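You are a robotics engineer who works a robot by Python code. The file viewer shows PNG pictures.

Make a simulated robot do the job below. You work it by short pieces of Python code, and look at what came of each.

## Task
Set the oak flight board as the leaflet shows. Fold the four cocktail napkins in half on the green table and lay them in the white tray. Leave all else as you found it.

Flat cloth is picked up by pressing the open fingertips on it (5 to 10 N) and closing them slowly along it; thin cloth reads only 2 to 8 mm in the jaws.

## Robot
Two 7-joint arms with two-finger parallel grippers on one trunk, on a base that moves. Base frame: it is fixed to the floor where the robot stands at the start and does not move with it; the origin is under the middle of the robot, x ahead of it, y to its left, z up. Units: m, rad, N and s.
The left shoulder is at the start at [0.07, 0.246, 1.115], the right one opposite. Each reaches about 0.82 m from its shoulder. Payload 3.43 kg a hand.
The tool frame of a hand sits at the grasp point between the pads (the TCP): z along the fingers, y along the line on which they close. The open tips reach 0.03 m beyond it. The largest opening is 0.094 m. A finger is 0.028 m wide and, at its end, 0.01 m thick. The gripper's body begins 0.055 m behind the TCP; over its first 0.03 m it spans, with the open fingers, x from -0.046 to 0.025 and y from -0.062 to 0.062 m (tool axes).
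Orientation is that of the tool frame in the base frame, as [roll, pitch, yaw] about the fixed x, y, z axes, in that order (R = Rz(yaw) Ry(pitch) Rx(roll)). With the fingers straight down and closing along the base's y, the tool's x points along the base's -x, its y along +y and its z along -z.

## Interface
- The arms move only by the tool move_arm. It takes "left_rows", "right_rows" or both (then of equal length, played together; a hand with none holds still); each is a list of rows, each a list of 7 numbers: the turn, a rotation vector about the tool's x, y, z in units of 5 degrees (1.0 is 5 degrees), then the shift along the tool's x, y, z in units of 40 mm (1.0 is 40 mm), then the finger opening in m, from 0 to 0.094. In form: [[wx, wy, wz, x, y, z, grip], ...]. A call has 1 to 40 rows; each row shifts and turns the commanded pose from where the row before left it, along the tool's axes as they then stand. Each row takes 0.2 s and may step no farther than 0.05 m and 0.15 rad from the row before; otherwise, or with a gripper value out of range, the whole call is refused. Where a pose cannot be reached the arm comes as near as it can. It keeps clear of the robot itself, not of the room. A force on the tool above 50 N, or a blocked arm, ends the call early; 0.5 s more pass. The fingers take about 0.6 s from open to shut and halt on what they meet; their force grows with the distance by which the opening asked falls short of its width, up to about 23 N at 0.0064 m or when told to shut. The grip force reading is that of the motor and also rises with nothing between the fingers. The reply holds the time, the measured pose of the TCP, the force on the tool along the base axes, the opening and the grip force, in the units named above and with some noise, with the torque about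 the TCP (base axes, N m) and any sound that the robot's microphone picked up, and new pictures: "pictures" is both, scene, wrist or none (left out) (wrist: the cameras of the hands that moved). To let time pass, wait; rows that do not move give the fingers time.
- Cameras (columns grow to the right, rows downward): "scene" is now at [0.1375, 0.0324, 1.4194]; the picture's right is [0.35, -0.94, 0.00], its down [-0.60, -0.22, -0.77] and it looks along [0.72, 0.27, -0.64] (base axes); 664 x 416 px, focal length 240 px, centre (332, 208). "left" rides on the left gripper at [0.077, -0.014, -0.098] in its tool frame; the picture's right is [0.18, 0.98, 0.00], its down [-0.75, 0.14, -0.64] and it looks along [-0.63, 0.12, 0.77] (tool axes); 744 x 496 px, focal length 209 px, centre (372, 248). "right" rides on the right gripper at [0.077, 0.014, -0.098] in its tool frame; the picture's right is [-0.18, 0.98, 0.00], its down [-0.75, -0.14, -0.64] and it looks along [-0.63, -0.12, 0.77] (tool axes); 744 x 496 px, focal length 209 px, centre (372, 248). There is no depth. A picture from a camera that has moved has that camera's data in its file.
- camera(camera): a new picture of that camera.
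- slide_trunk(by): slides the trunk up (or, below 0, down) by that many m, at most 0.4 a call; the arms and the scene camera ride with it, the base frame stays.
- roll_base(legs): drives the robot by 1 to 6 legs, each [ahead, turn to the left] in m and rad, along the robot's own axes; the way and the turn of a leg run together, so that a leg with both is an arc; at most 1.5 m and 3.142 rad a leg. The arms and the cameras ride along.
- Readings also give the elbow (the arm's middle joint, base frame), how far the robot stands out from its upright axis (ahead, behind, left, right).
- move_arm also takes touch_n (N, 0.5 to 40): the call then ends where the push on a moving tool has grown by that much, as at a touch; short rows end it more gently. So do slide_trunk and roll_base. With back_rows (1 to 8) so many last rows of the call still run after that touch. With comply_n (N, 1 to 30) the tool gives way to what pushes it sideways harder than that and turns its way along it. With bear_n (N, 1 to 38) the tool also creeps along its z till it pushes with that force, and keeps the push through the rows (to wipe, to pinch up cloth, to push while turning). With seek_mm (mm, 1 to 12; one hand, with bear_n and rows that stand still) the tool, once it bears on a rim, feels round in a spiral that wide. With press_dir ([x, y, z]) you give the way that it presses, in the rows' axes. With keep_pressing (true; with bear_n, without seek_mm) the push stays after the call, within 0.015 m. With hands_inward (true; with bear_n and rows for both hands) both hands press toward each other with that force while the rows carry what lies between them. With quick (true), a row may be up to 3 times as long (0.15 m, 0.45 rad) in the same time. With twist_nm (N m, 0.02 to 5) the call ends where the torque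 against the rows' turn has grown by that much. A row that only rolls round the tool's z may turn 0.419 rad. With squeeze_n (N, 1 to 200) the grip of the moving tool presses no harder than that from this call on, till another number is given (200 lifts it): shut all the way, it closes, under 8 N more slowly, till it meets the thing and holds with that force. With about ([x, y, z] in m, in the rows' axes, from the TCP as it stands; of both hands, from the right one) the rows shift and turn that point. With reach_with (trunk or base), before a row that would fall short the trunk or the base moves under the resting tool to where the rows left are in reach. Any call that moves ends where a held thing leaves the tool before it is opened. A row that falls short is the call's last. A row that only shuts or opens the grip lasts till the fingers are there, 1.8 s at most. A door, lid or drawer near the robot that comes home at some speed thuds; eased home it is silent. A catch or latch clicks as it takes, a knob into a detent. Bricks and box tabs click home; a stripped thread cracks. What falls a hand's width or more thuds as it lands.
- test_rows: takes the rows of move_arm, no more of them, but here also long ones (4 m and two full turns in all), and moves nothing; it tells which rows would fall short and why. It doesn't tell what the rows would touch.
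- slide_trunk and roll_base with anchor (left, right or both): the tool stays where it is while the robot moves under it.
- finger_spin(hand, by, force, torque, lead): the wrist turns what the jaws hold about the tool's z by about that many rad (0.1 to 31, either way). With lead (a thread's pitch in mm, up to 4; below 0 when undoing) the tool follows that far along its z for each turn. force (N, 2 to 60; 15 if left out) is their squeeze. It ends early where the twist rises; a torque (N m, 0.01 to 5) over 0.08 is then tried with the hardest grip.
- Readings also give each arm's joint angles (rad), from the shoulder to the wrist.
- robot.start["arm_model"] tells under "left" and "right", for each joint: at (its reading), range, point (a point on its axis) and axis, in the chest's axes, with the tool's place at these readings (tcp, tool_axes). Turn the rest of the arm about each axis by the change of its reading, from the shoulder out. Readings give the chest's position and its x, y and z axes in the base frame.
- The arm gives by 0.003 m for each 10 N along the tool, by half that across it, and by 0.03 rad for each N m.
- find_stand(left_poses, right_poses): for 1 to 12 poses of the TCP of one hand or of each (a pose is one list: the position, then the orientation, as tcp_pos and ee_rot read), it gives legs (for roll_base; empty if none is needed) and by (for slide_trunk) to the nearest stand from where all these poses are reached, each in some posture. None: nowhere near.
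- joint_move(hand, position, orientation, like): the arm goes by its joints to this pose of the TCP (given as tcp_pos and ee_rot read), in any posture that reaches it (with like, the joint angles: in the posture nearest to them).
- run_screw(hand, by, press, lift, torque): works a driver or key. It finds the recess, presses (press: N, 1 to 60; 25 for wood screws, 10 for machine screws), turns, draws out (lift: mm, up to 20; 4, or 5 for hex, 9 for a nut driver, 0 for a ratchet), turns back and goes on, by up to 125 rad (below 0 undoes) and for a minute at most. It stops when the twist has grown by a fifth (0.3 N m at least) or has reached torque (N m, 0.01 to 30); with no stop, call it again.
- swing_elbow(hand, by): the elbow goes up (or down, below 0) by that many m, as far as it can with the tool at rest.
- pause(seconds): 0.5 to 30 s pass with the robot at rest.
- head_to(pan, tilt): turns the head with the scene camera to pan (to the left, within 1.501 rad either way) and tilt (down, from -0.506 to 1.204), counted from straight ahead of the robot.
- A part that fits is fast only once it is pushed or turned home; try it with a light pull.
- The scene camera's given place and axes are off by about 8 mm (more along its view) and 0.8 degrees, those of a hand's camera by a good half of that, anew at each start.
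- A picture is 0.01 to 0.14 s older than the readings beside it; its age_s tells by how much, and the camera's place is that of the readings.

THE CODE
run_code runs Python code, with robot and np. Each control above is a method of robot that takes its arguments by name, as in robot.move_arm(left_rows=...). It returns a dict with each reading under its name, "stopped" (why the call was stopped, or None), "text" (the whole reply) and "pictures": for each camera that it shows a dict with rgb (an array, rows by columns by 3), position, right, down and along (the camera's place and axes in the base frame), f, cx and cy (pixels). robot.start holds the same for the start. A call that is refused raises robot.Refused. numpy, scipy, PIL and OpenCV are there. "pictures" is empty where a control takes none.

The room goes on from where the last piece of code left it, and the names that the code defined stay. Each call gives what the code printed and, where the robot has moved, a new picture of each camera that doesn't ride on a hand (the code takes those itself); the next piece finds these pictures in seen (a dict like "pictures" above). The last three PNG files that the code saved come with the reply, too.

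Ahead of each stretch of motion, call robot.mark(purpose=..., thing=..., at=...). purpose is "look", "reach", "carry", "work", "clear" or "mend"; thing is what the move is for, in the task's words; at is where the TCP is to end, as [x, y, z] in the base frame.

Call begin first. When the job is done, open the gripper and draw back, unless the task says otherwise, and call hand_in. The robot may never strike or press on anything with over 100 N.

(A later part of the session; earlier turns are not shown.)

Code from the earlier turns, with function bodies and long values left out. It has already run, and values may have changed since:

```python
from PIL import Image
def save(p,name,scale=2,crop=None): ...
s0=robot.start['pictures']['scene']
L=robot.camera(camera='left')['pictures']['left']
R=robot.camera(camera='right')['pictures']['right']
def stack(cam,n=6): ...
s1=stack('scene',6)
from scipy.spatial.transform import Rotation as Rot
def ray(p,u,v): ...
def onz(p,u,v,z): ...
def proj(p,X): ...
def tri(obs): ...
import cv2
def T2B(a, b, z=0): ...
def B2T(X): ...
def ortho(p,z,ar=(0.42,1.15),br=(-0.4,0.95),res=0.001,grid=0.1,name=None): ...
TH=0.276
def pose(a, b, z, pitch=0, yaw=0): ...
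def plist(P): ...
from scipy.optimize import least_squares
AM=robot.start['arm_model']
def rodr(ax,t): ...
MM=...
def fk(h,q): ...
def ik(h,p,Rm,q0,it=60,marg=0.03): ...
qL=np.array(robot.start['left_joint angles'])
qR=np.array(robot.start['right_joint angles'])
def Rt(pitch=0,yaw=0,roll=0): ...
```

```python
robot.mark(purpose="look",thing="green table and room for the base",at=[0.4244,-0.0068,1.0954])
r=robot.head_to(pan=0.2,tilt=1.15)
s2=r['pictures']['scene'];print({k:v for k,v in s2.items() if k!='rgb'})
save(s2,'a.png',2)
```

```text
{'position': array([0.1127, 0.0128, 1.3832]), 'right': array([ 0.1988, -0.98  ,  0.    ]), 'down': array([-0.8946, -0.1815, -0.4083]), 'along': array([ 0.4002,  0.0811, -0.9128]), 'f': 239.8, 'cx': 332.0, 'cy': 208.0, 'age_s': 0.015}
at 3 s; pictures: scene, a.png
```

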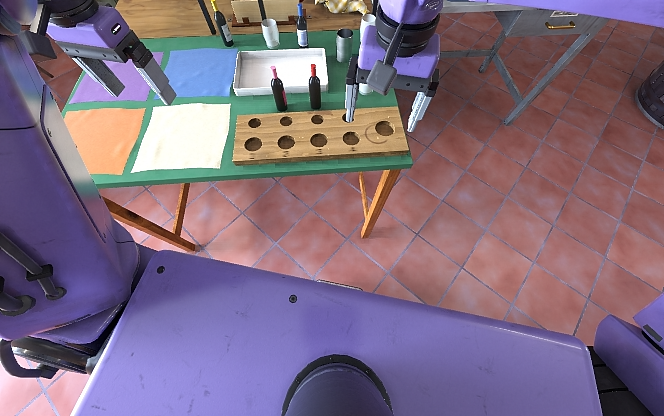

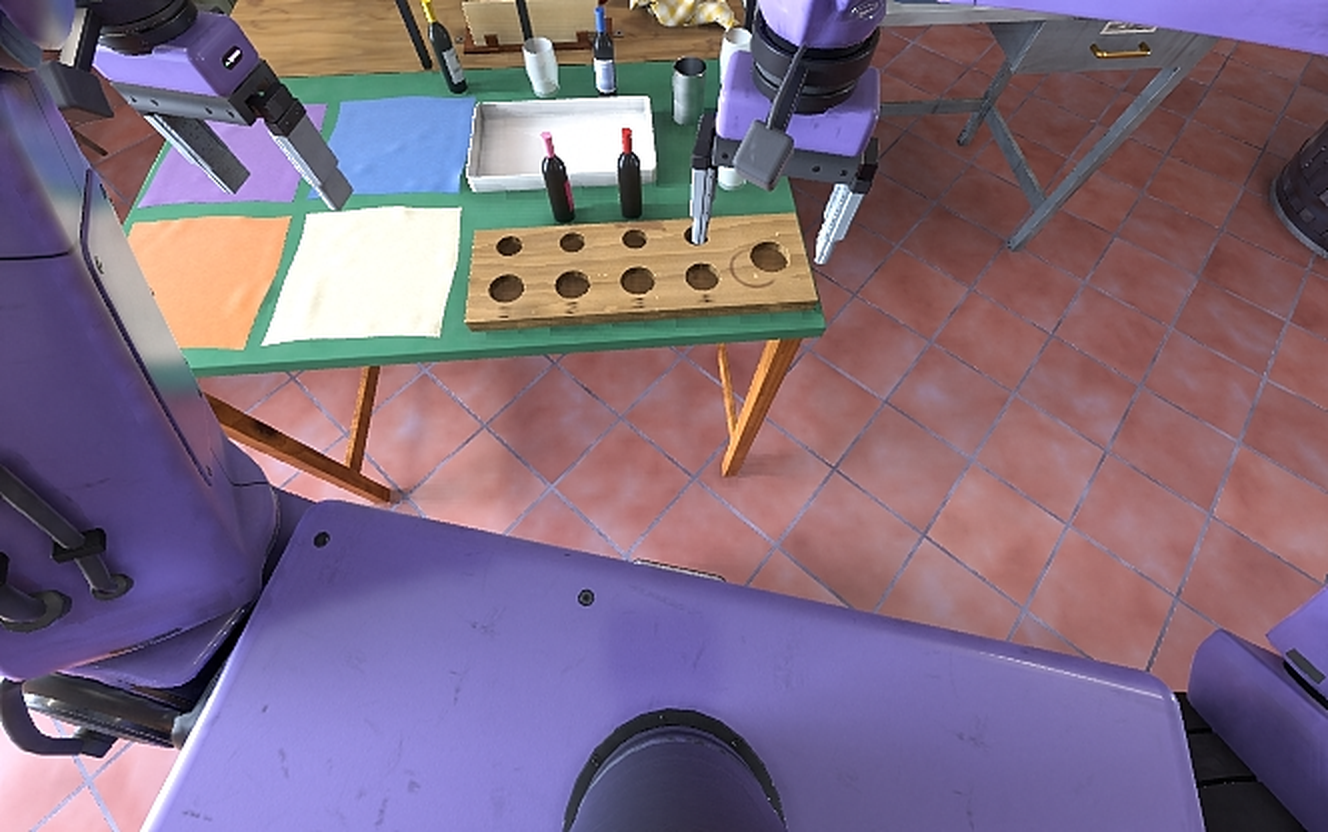

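```python
from scipy.spatial.transform import Slerp
ST={'r':r}
def cur(h,r=None):
    r=r or ST['r']; return np.array(r[h+'_tcp_pos']),Rot.from_euler('xyz',r[h+'_ee_rot'])
def rows_of(P0,Ps,grips):
    out=[];p,Rm=P0
    for (q,Q),g in zip(Ps,grips):
        w=(Rm.inv()*Q).as_rotvec()/np.radians(5); d=Rm.inv().apply(q-p)/0.04
        out.append([*map(float,w),*map(float,d),float(g)]); p,Rm=q,Q
    return out
def cpose(a,b,z,pitch,yaw,stand,zc):
    # emulate stand (a0,b0) aligned to table, chest height zc, from the present stand
    return np.array([a-stand[0],b-stand[1],z-zc+1.115]),Rot.from_matrix(Rt(pitch,yaw))
def tr(h,Ps,P0=None):
    rows=rows_of(P0 or cur(h),Ps,[0.07]*len(Ps))
    return robot.test_rows(**{h+'_rows':rows})
stand=(0.31,0.03)
for zc in [1.115,1.2]:
  for pt in [0.7,0.9]:
    c=lambda a,b,z,yaw:cpose(a,b,z,pt,yaw,stand,zc)
    t=tr('left',[c(0.95,0.3,1.0,0),c(1.085,0.305,0.89,0),c(1.05,0.3,1.0,0),c(0.8,0.25,1.0,-0.6),c(0.655,0.176,0.95,-1.1),c(0.655,0.176,0.9,-1.1)])
    print(zc,pt,'L',t['text'])
    t=tr('right',[c(0.95,-0.0,1.0,0.3),c(1.045,0.02,0.89,0.3),c(1.02,0.0,1.0,0.3),c(0.8,-0.1,1.0,0.4),c(0.655,-0.109,0.95,0.5),c(0.655,-0.109,0.9,0.5)])
    print(zc,pt,'R',t['text'])
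print(t.keys())
```

```text
1.115 0.7 L left hand would fall short: row 5, 6 (row 5: joint 1, 4 at its end (1 is at the shoulder); short by 0.06 m and 0.175 rad; the last pose is in reach with the trunk moved by 0.1 m; with reach_with the robot looks for a place from which the rows are in reach)
1.115 0.7 R right hand would fall short: row 5, 6 (row 5: joint 4 at its end (1 is at the shoulder); short by 0.087 m and 0.052 rad; the last pose is in reach with the trunk moved by -0.3 m; with reach_with the robot looks for a place from which the rows are in reach)
1.115 0.9 L left hand would fall short: row 5, 6 (row 5: joint 4 at its end (1 is at the shoulder); short by 0.081 m and 0.227 rad; the last pose is in reach with the trunk moved by 0.05 m; with reach_with the robot looks for a place from which the rows are in reach)
1.115 0.9 R right hand would fall short: row 5, 6 (row 5: joint 4 at its end (1 is at the shoulder); short by 0.115 m and 0.07 rad; the last pose is in reach with the trunk moved by -0.35 m; with reach_with the robot looks for a place from which the rows are in reach)
1.2 0.7 L left hand would fall short: row 5 (row 5: joint 4 at its end (1 is at the shoulder); short by 0.023 m and 0.052 rad; another posture of the arm reaches the last pose; with reach_with the robot looks for a place from which the rows are in reach)
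1.2 0.7 R right hand would fall short: row 5, 6 (row 5: joint 4 at its end (1 is at the shoulder); short by 0.072 m and 0.035 rad; the last pose is in reach with the trunk moved by 0.05 m; with reach_with the robot looks for a place from which the rows are in reach)
1.2 0.9 L left hand would fall short: row 5 (row 5: joint 4 at its end (1 is at the shoulder); short by 0.012 m and 0.035 rad; another posture of the arm reaches the last pose; with reach_with the robot looks for a place from which the rows are in reach)
1.2 0.9 R right hand would fall short: row 5, 6 (row 5: joint 4 at its end (1 is at the shoulder); short by 0.091 m and 0.052 rad; the last pose is in reach with the trunk moved by 0.05 m; with reach_with the robot looks for a place from which the rows are in reach)
dict_keys(['stopped', 'text', 'right hand would fall short', 'pictures'])
at 3 s; pictures: scene
```

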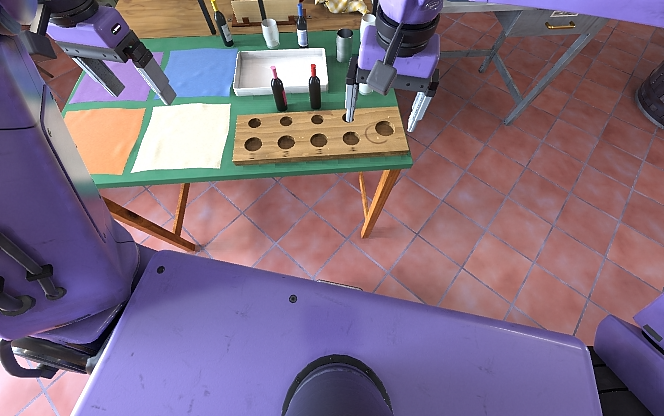

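```python
PICS={'s0':s0,'s1':s1,'s2':s2,'L0':L,'R0':R}
def legs_end(legs,x=0.0015,y=0.0007,h=-0.003):
    for l,t in legs:
        if abs(t)<1e-6: x+=l*np.cos(h);y+=l*np.sin(h)
        else: x+=l/t*(np.sin(h+t)-np.sin(h));y+=-l/t*(np.cos(h+t)-np.cos(h))
        h+=t
    return x,y,h
tg=T2B(0.22,0.035)
sol=least_squares(lambda v:np.array(legs_end([[0.02,v[0]],[v[1],TH+0.003-v[0]]]))[:2]-tg[:2],[0.5,0.2]).x
legs=[[0.02,float(sol[0])],[float(sol[1]),float(TH+0.003-sol[0])]];print(legs)
robot.mark(purpose="reach",thing="bottles for the flight board",at=list(map(float,T2B(0.64,-0.0,1.15))))
robot.head_to(pan=0.0,tilt=0.85)
r=robot.slide_trunk(by=0.06)
r=robot.roll_base(legs=legs);ST['r']=r;print(r['text'])
s3=stack('scene',3);L1=stack('left',2);R1=stack('right',2);PICS.update(s3=s3,L1=L1,R1=R1)
save(s3,'a.png',2);save(L1,'l.png',2);save(R1,'r.png',2)
```

```text
[[0.02, 0.619249693561218], [0.2025794754040566, -0.3402496935612179]]
t: 9.7
left_tcp_pos: [0.4722, 0.6142, 1.1495]
left_ee_rot: [3.142, 0.0, -2.866]
left_ft_force: [-0.3, 0.2, -0.1]
left_wrist_torque: [-0.01, -0.05, 0.0]
left_width: 0.094
left_grasp_force: 0.1
left_joint angles: [2.78, -0.288, -0.782, 1.902, 0.899, -1.435, -0.487]
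left_elbow: [0.334, 0.322, 1.433]
right_tcp_pos: [0.6113, 0.2025, 1.1558]
right_ee_rot: [3.14, 0.002, -2.868]
right_ft_force: [0.0, 0.7, 0.4]
right_wrist_torque: [-0.11, -0.02, 0.0]
right_width: 0.094
right_grasp_force: 0.1
right_joint angles: [2.396, 0.297, 1.166, 1.689, 1.824, 1.698, -2.494]
right_elbow: [0.546, -0.126, 1.376]
trunk travel left (down, up): [-0.755, 0.085]
robot x, y, heading: [0.1991, 0.0908, 0.277]
stands out: [0.48, 0.27, 0.49, 0.37]
chest position: [0.2014, 0.0938, 1.1751]
chest axes: [[0.9624, 0.2717, -0.0004], [-0.2717, 0.9624, -0.0001], [0.0003, 0.0002, 1.0]]
head pan, tilt: [0.002, 0.852]
at 10 s; pictures: scene, a.png, l.png, r.png
```

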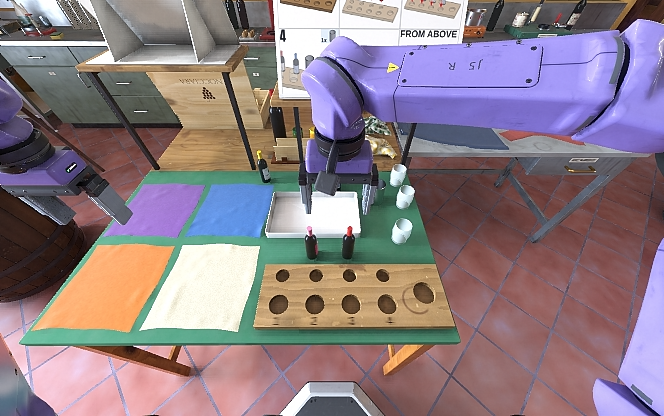

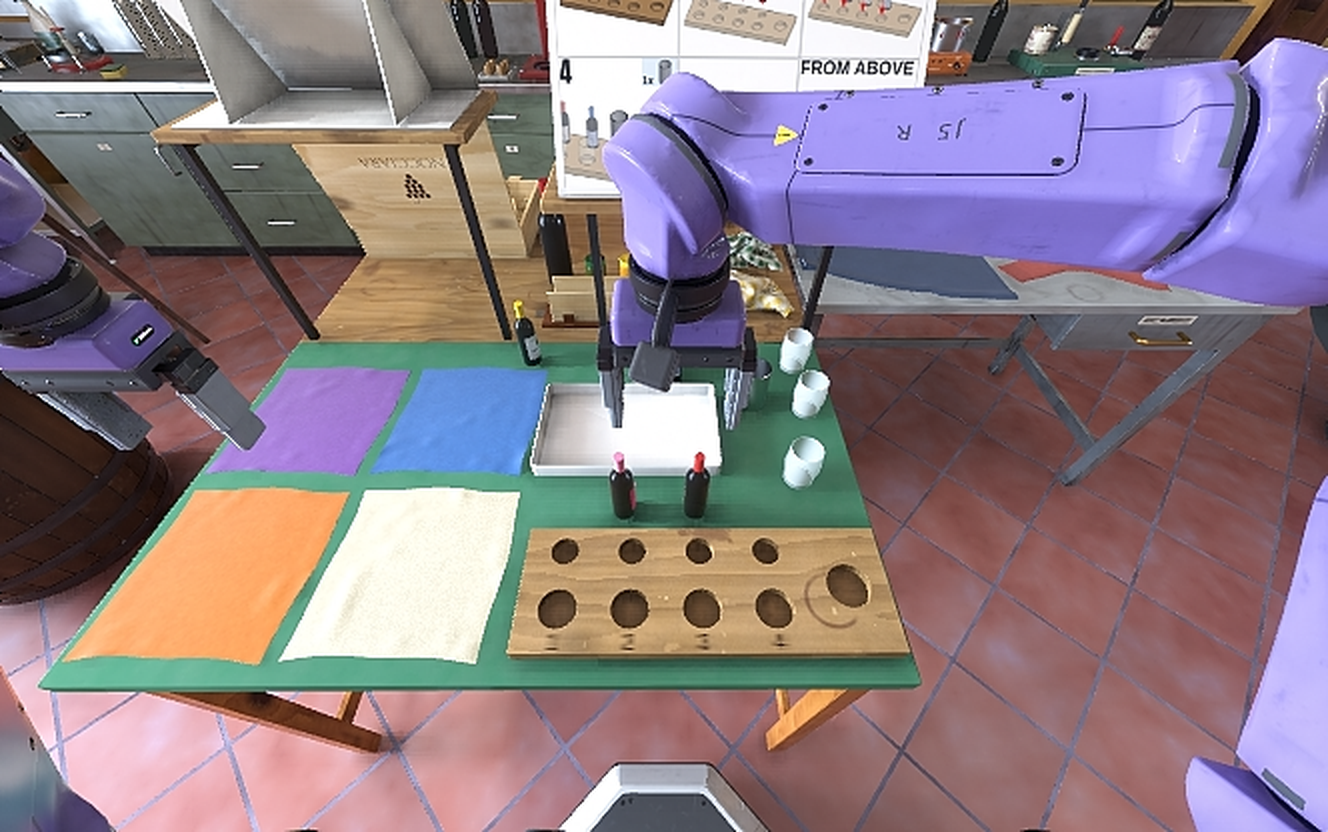

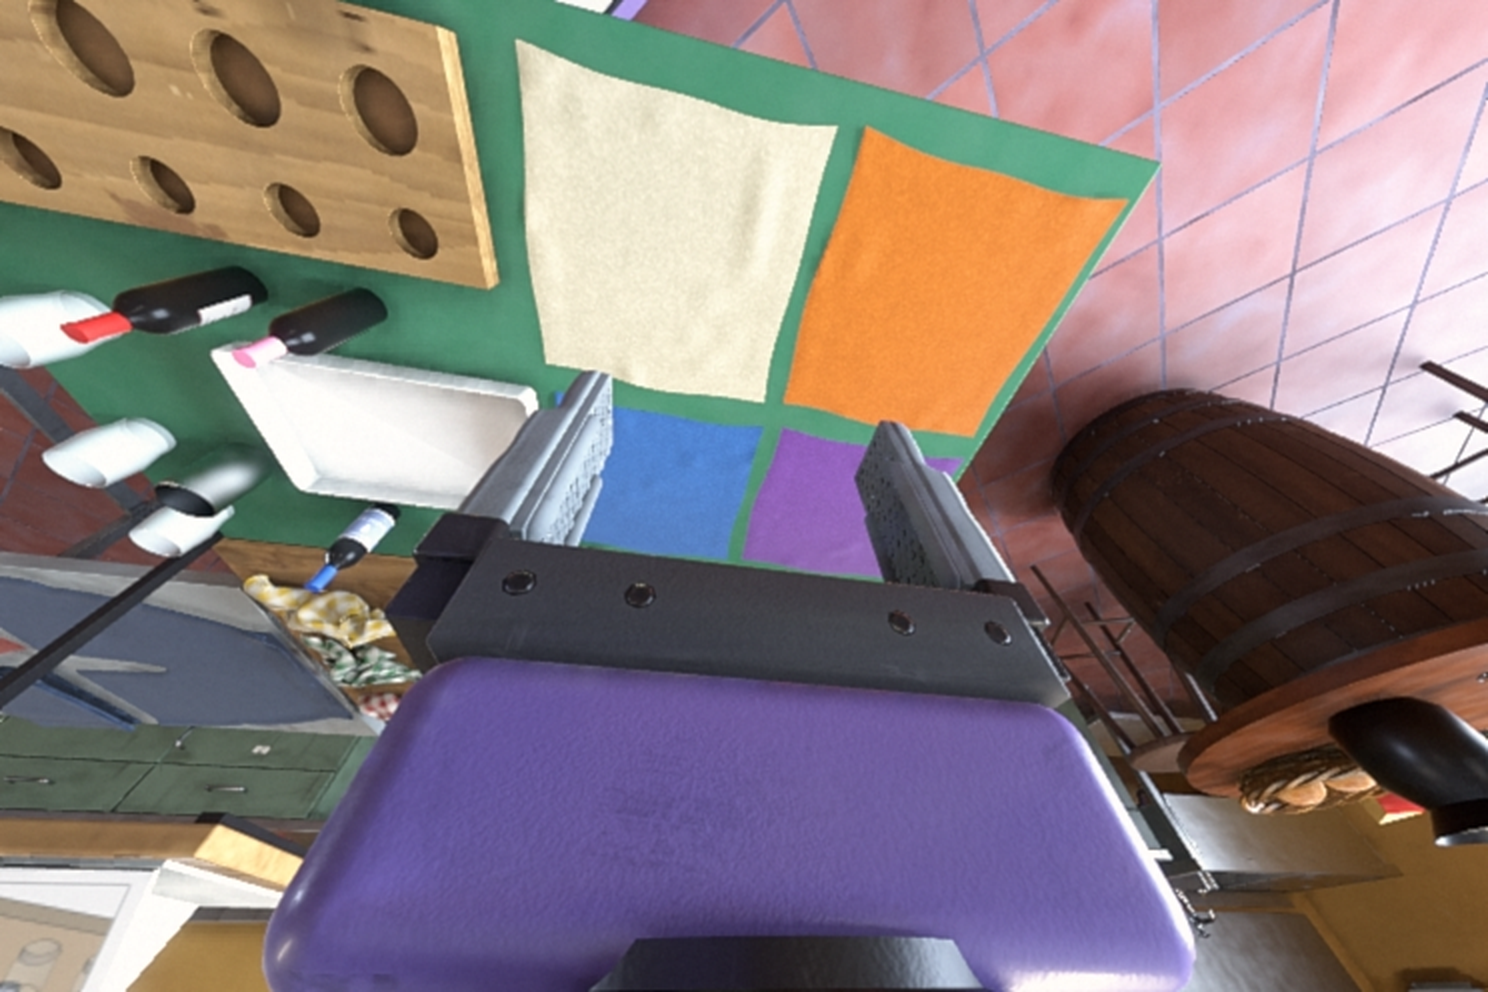

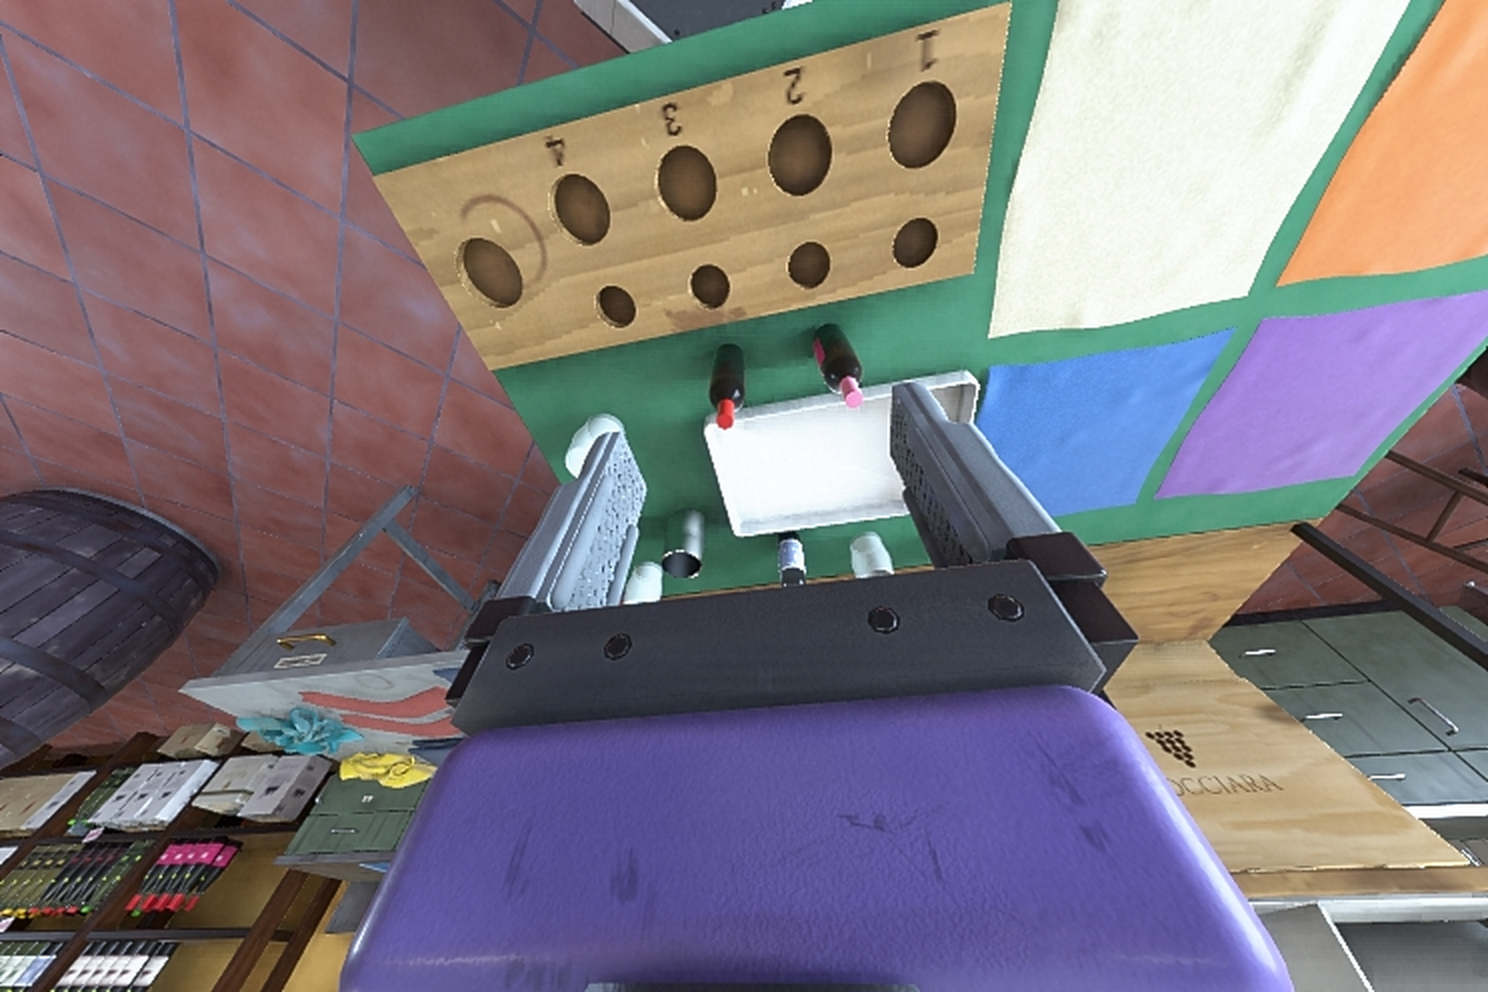

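```python
ims=[ortho(PICS[k],0.825,ar=(0.5,0.72),br=(-0.29,0.27),res=0.0004,grid=0.05) for k in ['R1','L1','s3','R0','L0','s2']]
Image.fromarray(np.vstack(ims[:3])).save('a.png');Image.fromarray(np.vstack(ims[3:])).save('b.png')
```

```text
at 10 s; pictures: a.png, b.png
```

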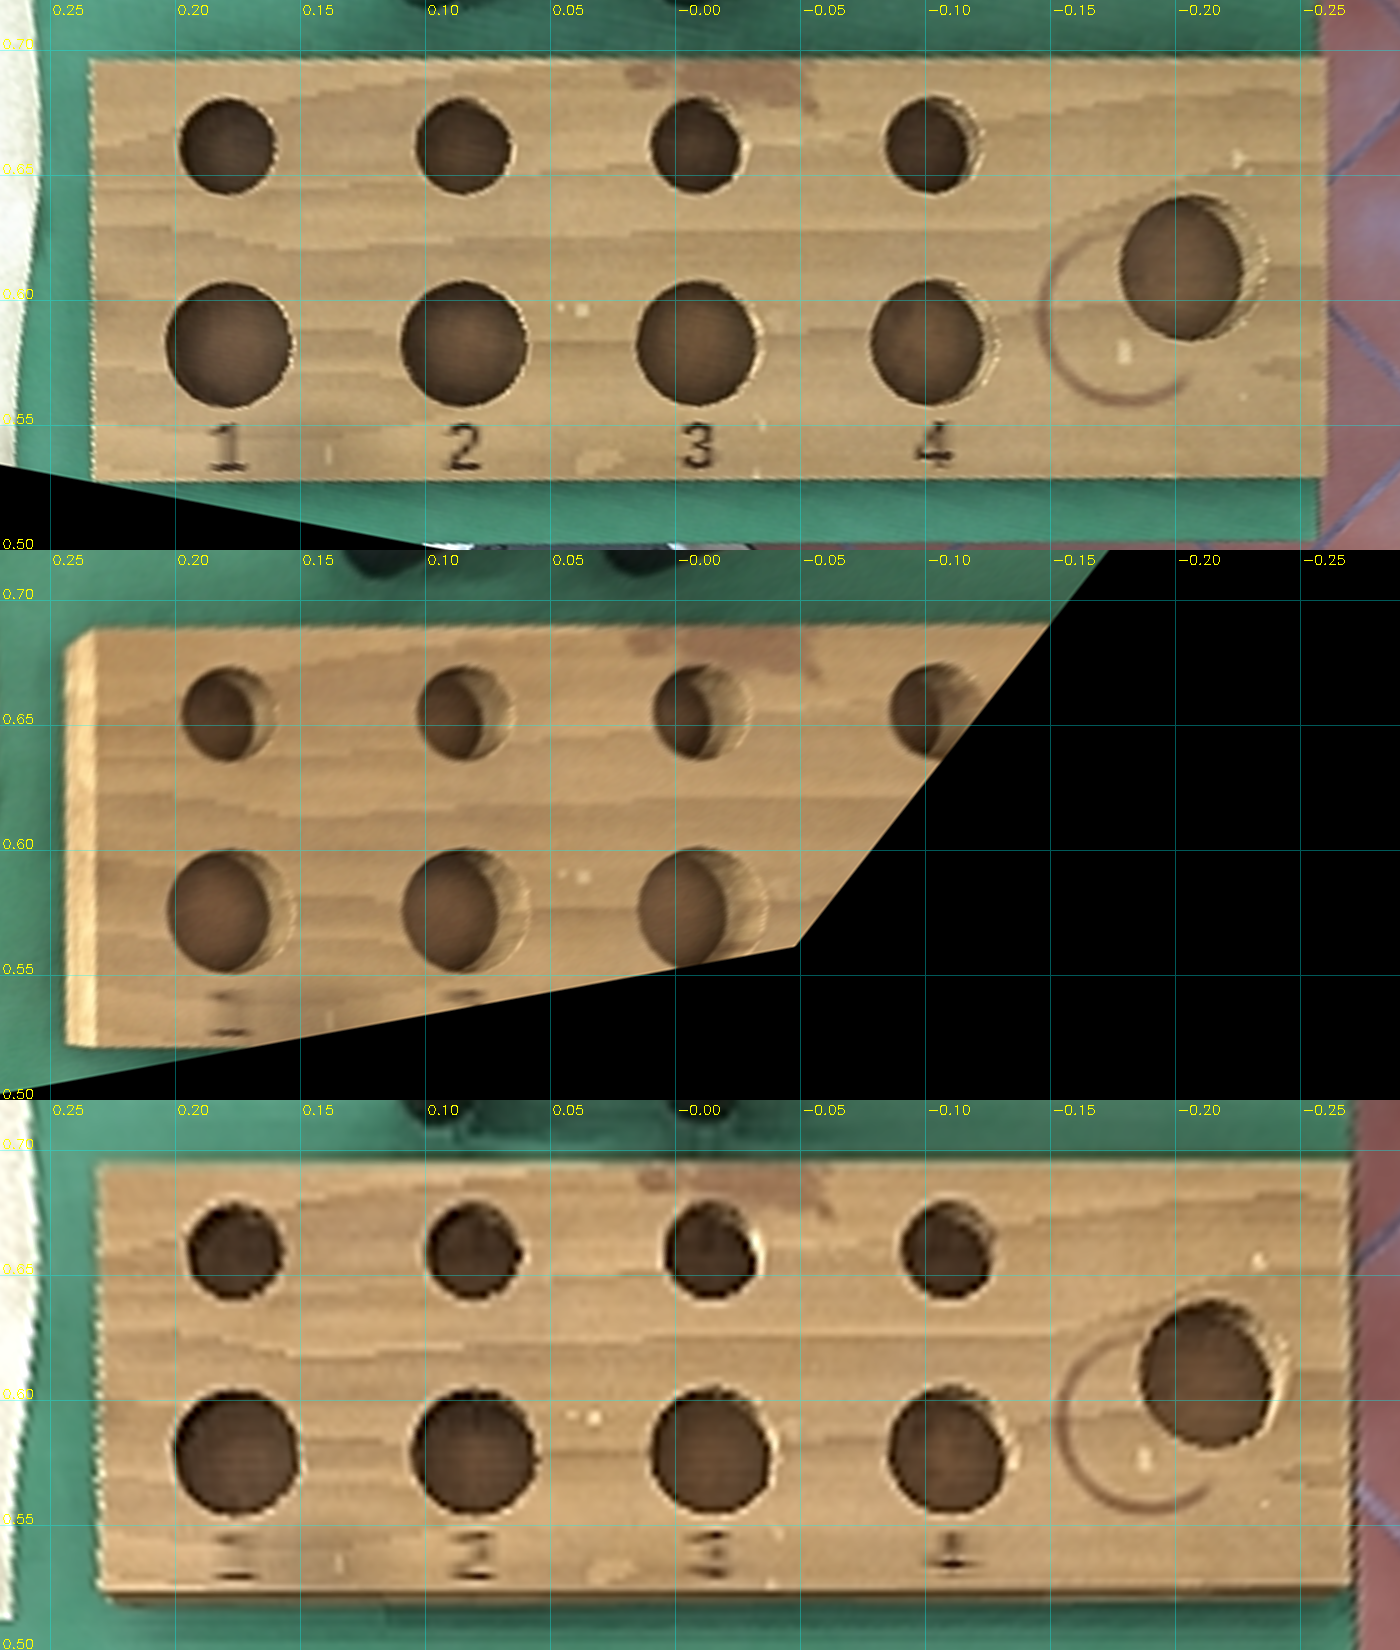

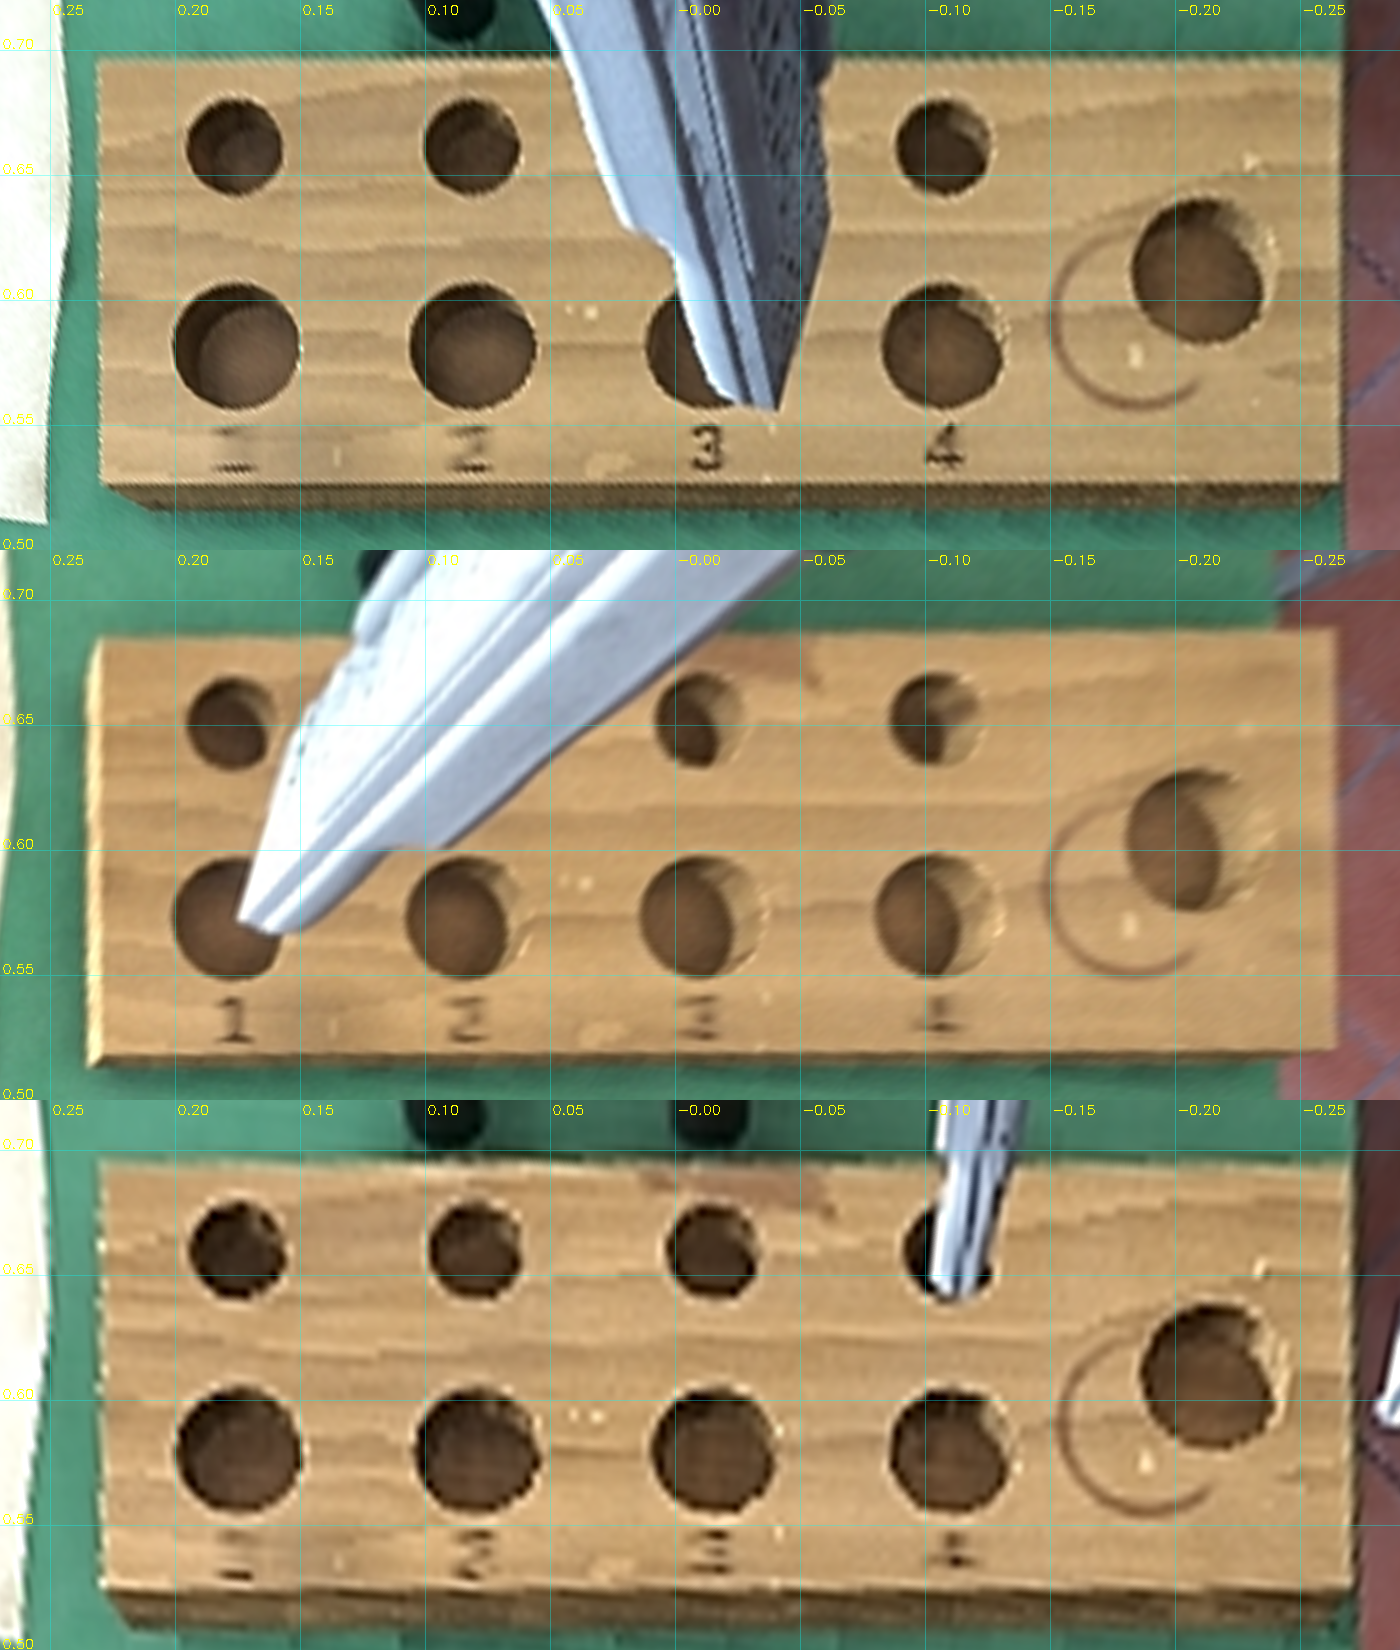

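```python
CAM={'s0':'scene','s1':'scene','s2':'scene','s3':'scene','L0':'left','L1':'left','R0':'right','R1':'right'}
OBS=[] # (pic, point, u, v, sigma px)
def add_ortho(pic,d,z=0.825,a1=0.72,b1=0.27,res=0.0004,sig=0.35,p=None):
    for k,(x,y) in d.items():
        u,v=proj(p or PICS[pic],T2B(a1-y*res,b1-x*res,z)); OBS.append((pic,k,u,v,sig))
add_ortho('R1',dict(s1=(229,146),s2=(466,146),s3=(700,146),s4=(935,145),B1=(230,345),B2=(466,344),B3=(700,344),B4=(935,343),B5=(1194,268),TL=(91,60),TR=(1327,58),BL=(93,481),BR=(1323,477),p1=(582,310),p2=(1125,352),p3=(1238,158)))
add_ortho('L1',dict(s1=(230,164),s2=(466,164),s3=(702,163),s4=(939,162),B1=(231,361),B2=(466,361),B3=(702,360),TL=(95,79),BL=(97,497),p1=(582,327)))
add_ortho('s3',dict(s1=(236,152),s2=(474,152),s3=(713,151),s4=(950,151),B1=(237,352),B2=(475,352),B3=(714,351),B4=(952,351),B5=(1214,274),TL=(98,63),TR=(1353,61),BL=(100,490),BR=(1353,486),p1=(594,317),p2=(1144,360),p3=(1258,161)))
add_ortho('R0',dict(s1=(235,147),s2=(473,147),s4=(945,146),B1=(237,347),B2=(474,347),B4=(946,346),B5=(1206,271),TL=(99,61),TR=(1341,60),BL=(102,483),BR=(1340,483),p1=(591,312),p2=(1135,355),p3=(1252,161)))
add_ortho('L0',dict(s1=(234,174),s3=(702,171),s4=(938,170),B1=(236,369),B2=(469,368),B3=(703,367),B4=(938,366),B5=(1200,291),TL=(102,87),TR=(1335,79),BL=(103,503),BR=(1337,499),p1=(584,333),p2=(1130,375)))
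add_ortho('s2',dict(s1=(239,151),s2=(477,151),s3=(714,151),B1=(240,351),B2=(478,351),B3=(715,351),B4=(953,351),B5=(1214,276),TL=(102,63),TR=(1356,65),BL=(102,487),BR=(1352,490),p1=(597,316),p2=(1146,362),p3=(1260,167)))
def add_px(pic,d,sc=2,off=(0,0),sig=0.6):
    for k,(x,y) in d.items(): OBS.append((pic,k,x/sc+off[0],y/sc+off[1],sig))
add_px('s3',dict(cNR=(475,663),cNL=(279,661),cFR=(520,492),cFL=(365,490),oNR=(261,664),oNL=(63,661),oFR=(350,492),oFL=(194,490),tNL=(39,687),tNR=(919,685),bFL=(425,369),pFR=(410,370),pNR=(357,474),bNL=(372,472)))
add_px('L1',dict(cNR=(516,40),cNL=(837,127),cFR=(547,363),cFL=(766,402),oNR=(866,127),oNL=(1129,199),oFR=(784,403),oFL=(975,436),tNL=(1160,161),bFL=(728,556),pFR=(743,557),pNR=(782,429),bNL=(763,426)))
add_px('R1',dict(cFR=(989,338),cFL=(1249,295),oFR=(1277,286),tNR=(353,135),bFL=(1136,503),pFR=(1155,498),pNR=(1261,319),bNL=(1235,328)))
add_px('L0',dict(cNR=(710,286),cNL=(1005,261),cFR=(734,505),oNR=(1035,252),oNL=(1356,224),oFR=(959,488),oFL=(1172,473)))
add_px('R0',dict(cNR=(1303,150),cFR=(1224,424)))
add_px('s2',dict(cNR=(440,336),cNL=(262,345),cFR=(461,208),oNR=(244,348),oFR=(291,216)))
MOUNT={c:np.zeros(6) for c in['scene','left','right']}
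def corr(p,m):
    Rc=np.stack([p['right'],p['down'],p['along']],1); U,_,Vt=np.linalg.svd(Rc); Rc=U@Vt
    R2=Rc@Rot.from_rotvec(m[3:]).as_matrix()
    q=dict(p);q['position']=np.array(p['position'])+Rc@m[:3];q['right'],q['down'],q['along']=R2.T
    return q
def C(k): return corr(PICS[k],MOUNT[CAM[k]])
BOARD=['s1','s2','s3','s4','B1','B2','B3','B4','B5','TL','TR','BL','BR','p1','p2','p3']
PTS={}
def BA(verbose=True,extra=None):
    names=sorted({o[1] for o in OBS});pics=sorted({o[0] for o in OBS})
    names=[n for n in names if sum(o[1]==n for o in OBS)>=2]
    obs=[o for o in OBS if o[1] in names]
    X0=np.array([tri([(C(o[0]),o[2],o[3]) for o in obs if o[1]==n])[0] for n in names])
    ix={n:i for i,n in enumerate(names)};bi=[ix[n] for n in BOARD if n in ix]
    by={k:(np.array([ix[o[1]] for o in obs if o[0]==k]),np.array([o[2:5] for o in obs if o[0]==k])) for k in pics}
    cams=['scene','left','right'];nP=len(pics)
    sg={'scene':np.r_[.005,.005,.009,[.009]*3],'left':np.r_[.003,.003,.005,[.005]*3]};sg['right']=sg['left']
    sp=np.r_[[.0005]*3,[.0012]*3]
    def f(x):
        X=x[18+6*nP:].reshape(-1,3);res=[]
        for j,k in enumerate(pics):
            i=cams.index(CAM[k]);p=corr(PICS[k],x[6*i:6*i+6]+x[18+6*j:24+6*j]);ii,o=by[k]
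            if len(ii): res.append(((proj(p,X[ii])-o[:,:2])/o[:,2:]).ravel())
            res.append(x[18+6*j:24+6*j]/sp)
        for i,c in enumerate(cams): res.append(x[6*i:6*i+6]/sg[c])
        res.append((X[bi,2]-X[bi,2].mean())/0.0002)
        if extra: res.append(np.atleast_1d(extra({n:X[ix[n]] for n in names})))
        return np.concatenate(res)
    x0=np.r_[np.concatenate([MOUNT[c] for c in cams]),np.zeros(6*nP),X0.ravel()]
    s=least_squares(f,x0,loss='soft_l1',f_scale=2,x_scale=0.001)
    for i,c in enumerate(cams): MOUNT[c]=s.x[6*i:6*i+6]
    cov=np.linalg.inv(s.jac.T@s.jac);sd=np.sqrt(np.diag(cov))
    for n in names: PTS[n]=s.x[18+6*nP:].reshape(-1,3)[ix[n]]
    if verbose:
        print('rms',np.sqrt(np.mean(s.fun**2)))
        for i,c in enumerate(cams): print(c,MOUNT[c]*1000,sd[6*i:6*i+6].round(4)*1000)
        for n in names: print(n,B2T(PTS[n]),(sd[18+6*nP:].reshape(-1,3)[ix[n]]*1000).round(1))
BA()
def sheet(items,name,sc=8,half=22,cols=4):
    ims=[]
    for k,X,lab in items:
        p=C(k) if isinstance(k,str) else k
        u,v=proj(p,X);u0,v0=int(round(u))-half,int(round(v))-half
        im=np.array(Image.fromarray(p['rgb']).crop((u0,v0,u0+2*half,v0+2*half)).resize((2*half*sc,)*2,Image.BICUBIC))
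        cv2.putText(im,f'{lab} {u0},{v0}',(3,14),0,0.5,(255,255,0),1);ims.append(im)
    while len(ims)%cols: ims.append(np.zeros_like(ims[0]))
    Image.fromarray(np.vstack([np.hstack(ims[i:i+cols]) for i in range(0,len(ims),cols)])).save(name)
sheet([(k,T2B(0.74,b,0.87),k) for b in (0.095,-0.01) for k in ['s0','s3','R1','L1']],'a.png',sc=4,half=48)
```

```text
rms 0.4164190530055179
scene [-2.0183  4.0602  3.1387 -0.3155  3.1302 -3.6148] [2.4 2.1 2.7 2.5 2.3 2.1]
left [-0.6189  2.0157 -2.9977 -3.6771  6.1352  2.4834] [1.8 2.  3.1 2.5 2.  2.1]
right [-2.2759 -1.9537 -2.0192  2.3133 -5.7103 -4.7729] [2.2 2.2 3.2 2.7 2.2 2.1]
B1 [0.5776 0.1747 0.8192] [2.7 2.  3.7]
B2 [0.5779 0.0793 0.8192] [2.8 2.1 3.7]
B3 [ 0.5783 -0.0158  0.8192] [2.9 2.3 3.7]
B4 [ 0.5787 -0.1113  0.8193] [3.1 2.5 3.7]
B5 [ 0.6092 -0.2168  0.8193] [3.4 2.8 3.7]
BL [0.5224 0.2292 0.8193] [2.5 1.9 3.7]
BR [ 0.5242 -0.2714  0.8193] [3.2 2.9 3.7]
TL [0.6927 0.23   0.8193] [2.9 2.1 3.7]
TR [ 0.6951 -0.2719  0.8192] [3.7 2.9 3.7]
bFL [1.0571 0.5187 0.7938] [4.7 4.2 5. ]
bNL [0.8068 0.5228 0.7947] [3.2 3.2 4.5]
cFL [0.7732 0.5197 0.7941] [3.  3.  4.4]
cFR [0.7689 0.2679 0.7964] [3.2 2.3 4. ]
cNL [0.52   0.5228 0.7959] [2.4 2.2 4.2]
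cNR [0.5172 0.2737 0.7952] [2.5 1.9 3.8]
oFL [0.7708 0.7928 0.7952] [3.4 6.5 6.4]
oFR [0.7691 0.5418 0.7953] [3.  2.9 4.2]
oNL [0.5183 0.794  0.7975] [2.5 4.1 5. ]
oNR [0.5159 0.5457 0.7957] [2.4 2.3 4.3]
p1 [0.592  0.0322 0.8192] [2.9 2.2 3.7]
p2 [ 0.575  -0.1886  0.8193] [3.2 2.7 3.7]
p3 [ 0.6541 -0.2349  0.8193] [3.5 2.8 3.7]
pFR [1.054  0.5441 0.7931] [4.6 4.3 5. ]
pNR [0.8042 0.5471 0.7936] [3.2 3.2 4.5]
s1 [0.6579 0.1751 0.8192] [2.9 2.1 3.7]
s2 [0.6581 0.0795 0.8193] [3.  2.2 3.7]
s3 [ 0.6584 -0.0156  0.8193] [3.1 2.3 3.7]
s4 [ 0.6589 -0.1112  0.8193] [3.3 2.5 3.7]
tNL [0.4898 0.8036 0.7929] [2.8 4.8 6.1]
tNR [ 0.4945 -0.2819  0.7955] [3.3 3.7 5.2]
at 10 s; pictures: a.png
```

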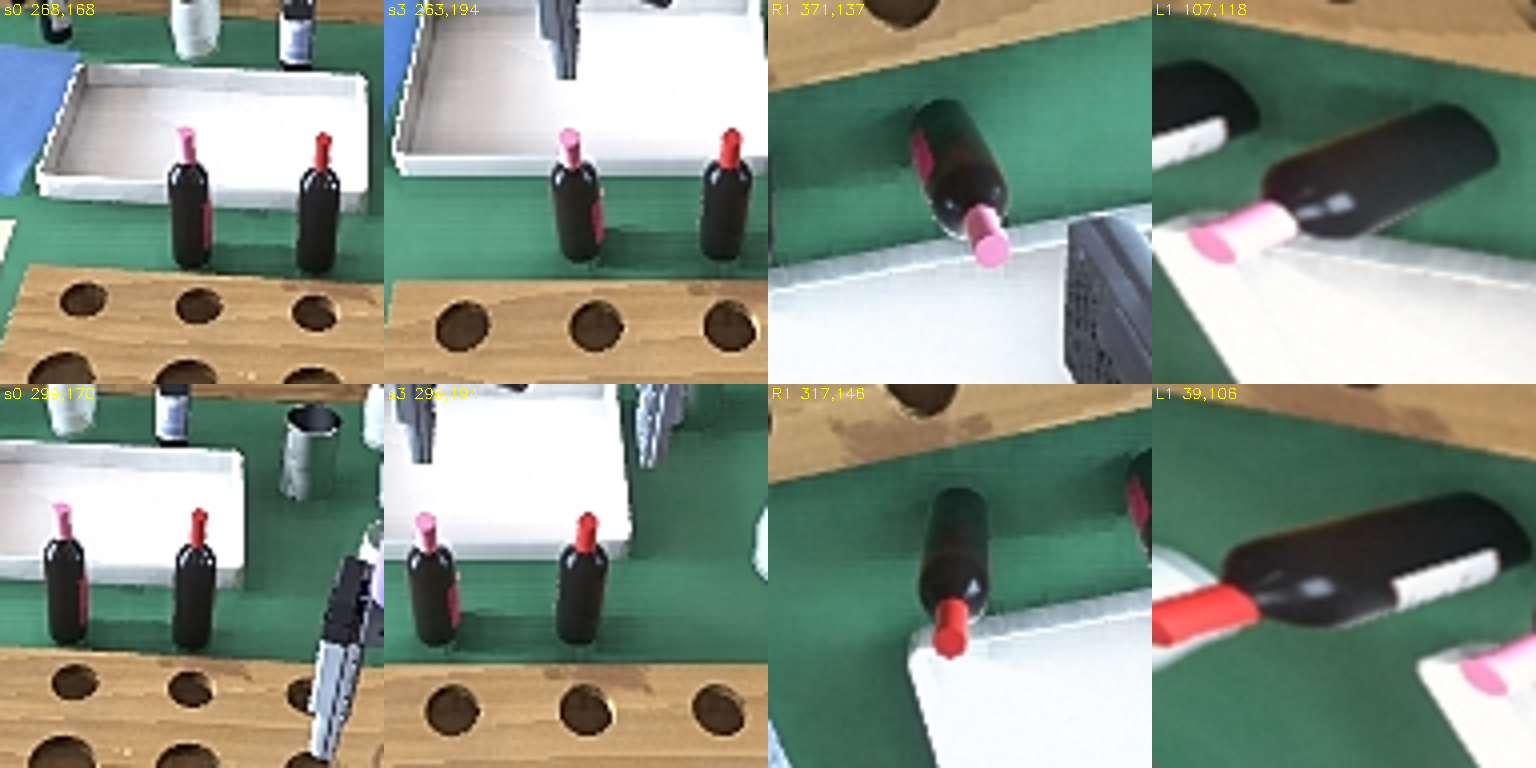

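```python
add_px('s0',dict(pinkT=(186,133)),4,(268,168),0.5);add_px('s3',dict(pinkT=(569-384,135)),4,(263,194),0.5);add_px('R1',dict(pinkT=(991-768,250)),4,(371,137),0.4);add_px('L1',dict(pinkT=(1212-1152,246)),4,(107,118),0.5)
add_px('s0',dict(redT=(199,513-384)),4,(299,170),0.5);add_px('s3',dict(redT=(588-384,519-384)),4,(299,194),0.5);add_px('R1',dict(redT=(949-768,641-384)),4,(317,146),0.4)
add_px('L1',dict(redT=(72,334)),2,sig=1.0);add_px('R0',dict(pinkT=(1131,549)),2,sig=0.6)
BA(False);print(B2T(PTS['pinkT']),B2T(PTS['redT']))
def ring(c,r,n=40):
    t=np.linspace(0,2*np.pi,n);return np.asarray(c)+np.stack([r*np.cos(t),r*np.sin(t),0*t],1)
def overlay(p,curves,box=None,sc=6,name=None,col=(0,255,0),lab=None):
    if box is None:
        uv=np.vstack([proj(p,c) for c in curves]);m=(uv.min(0)+uv.max(0))/2;hw=int(max(uv.max(0)-uv.min(0))/2+10);box=(int(m[0])-hw,int(m[1])-hw,int(m[0])+hw,int(m[1])+hw);sc=480/(2*hw)
    w,h=int(round((box[2]-box[0])*sc)),int(round((box[3]-box[1])*sc))
    im=np.array(Image.fromarray(p['rgb']).crop(box).resize((w,h),Image.BICUBIC))
    for c in curves:
        uv=(proj(p,c)-box[:2])*sc-0.5
        for q in uv:
            if np.all(np.abs(q)<1e4): cv2.circle(im,tuple(np.round(q*16).astype(int).tolist()),14,col,-1,cv2.LINE_AA,4)
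    if lab: cv2.putText(im,f'{lab} {box[0]},{box[1]} x{sc:.2f}',(3,14),0,0.5,(255,255,0),1)
    if name: Image.fromarray(im).save(name)
    return im
def tile(ims,name,cols=3):
    ims=list(ims)
    while len(ims)%cols: ims.append(np.zeros_like(ims[0]))
    Image.fromarray(np.vstack([np.hstack(ims[i:i+cols]) for i in range(0,len(ims),cols)])).save(name)
ZT=0.795
def bottle(xy,z0=None,H=0.131,r=0.0168):
    z0=ZT if z0 is None else z0
    return [ring([xy[0],xy[1],z0+h],rr) for h,rr in[(0,r),(0.08,r),(0.101,0.0066),(H,0.0066)]]
tile([overlay(C(k),bottle(PTS[n],H=PTS[n][2]-ZT),lab=k) for n in['pinkT','redT'] for k in['s3','R1','L1']],'a.png')
```

```text
[0.7375 0.0967 0.9367] [ 0.7371 -0.0125  0.9391]
at 10 s; pictures: a.png
```

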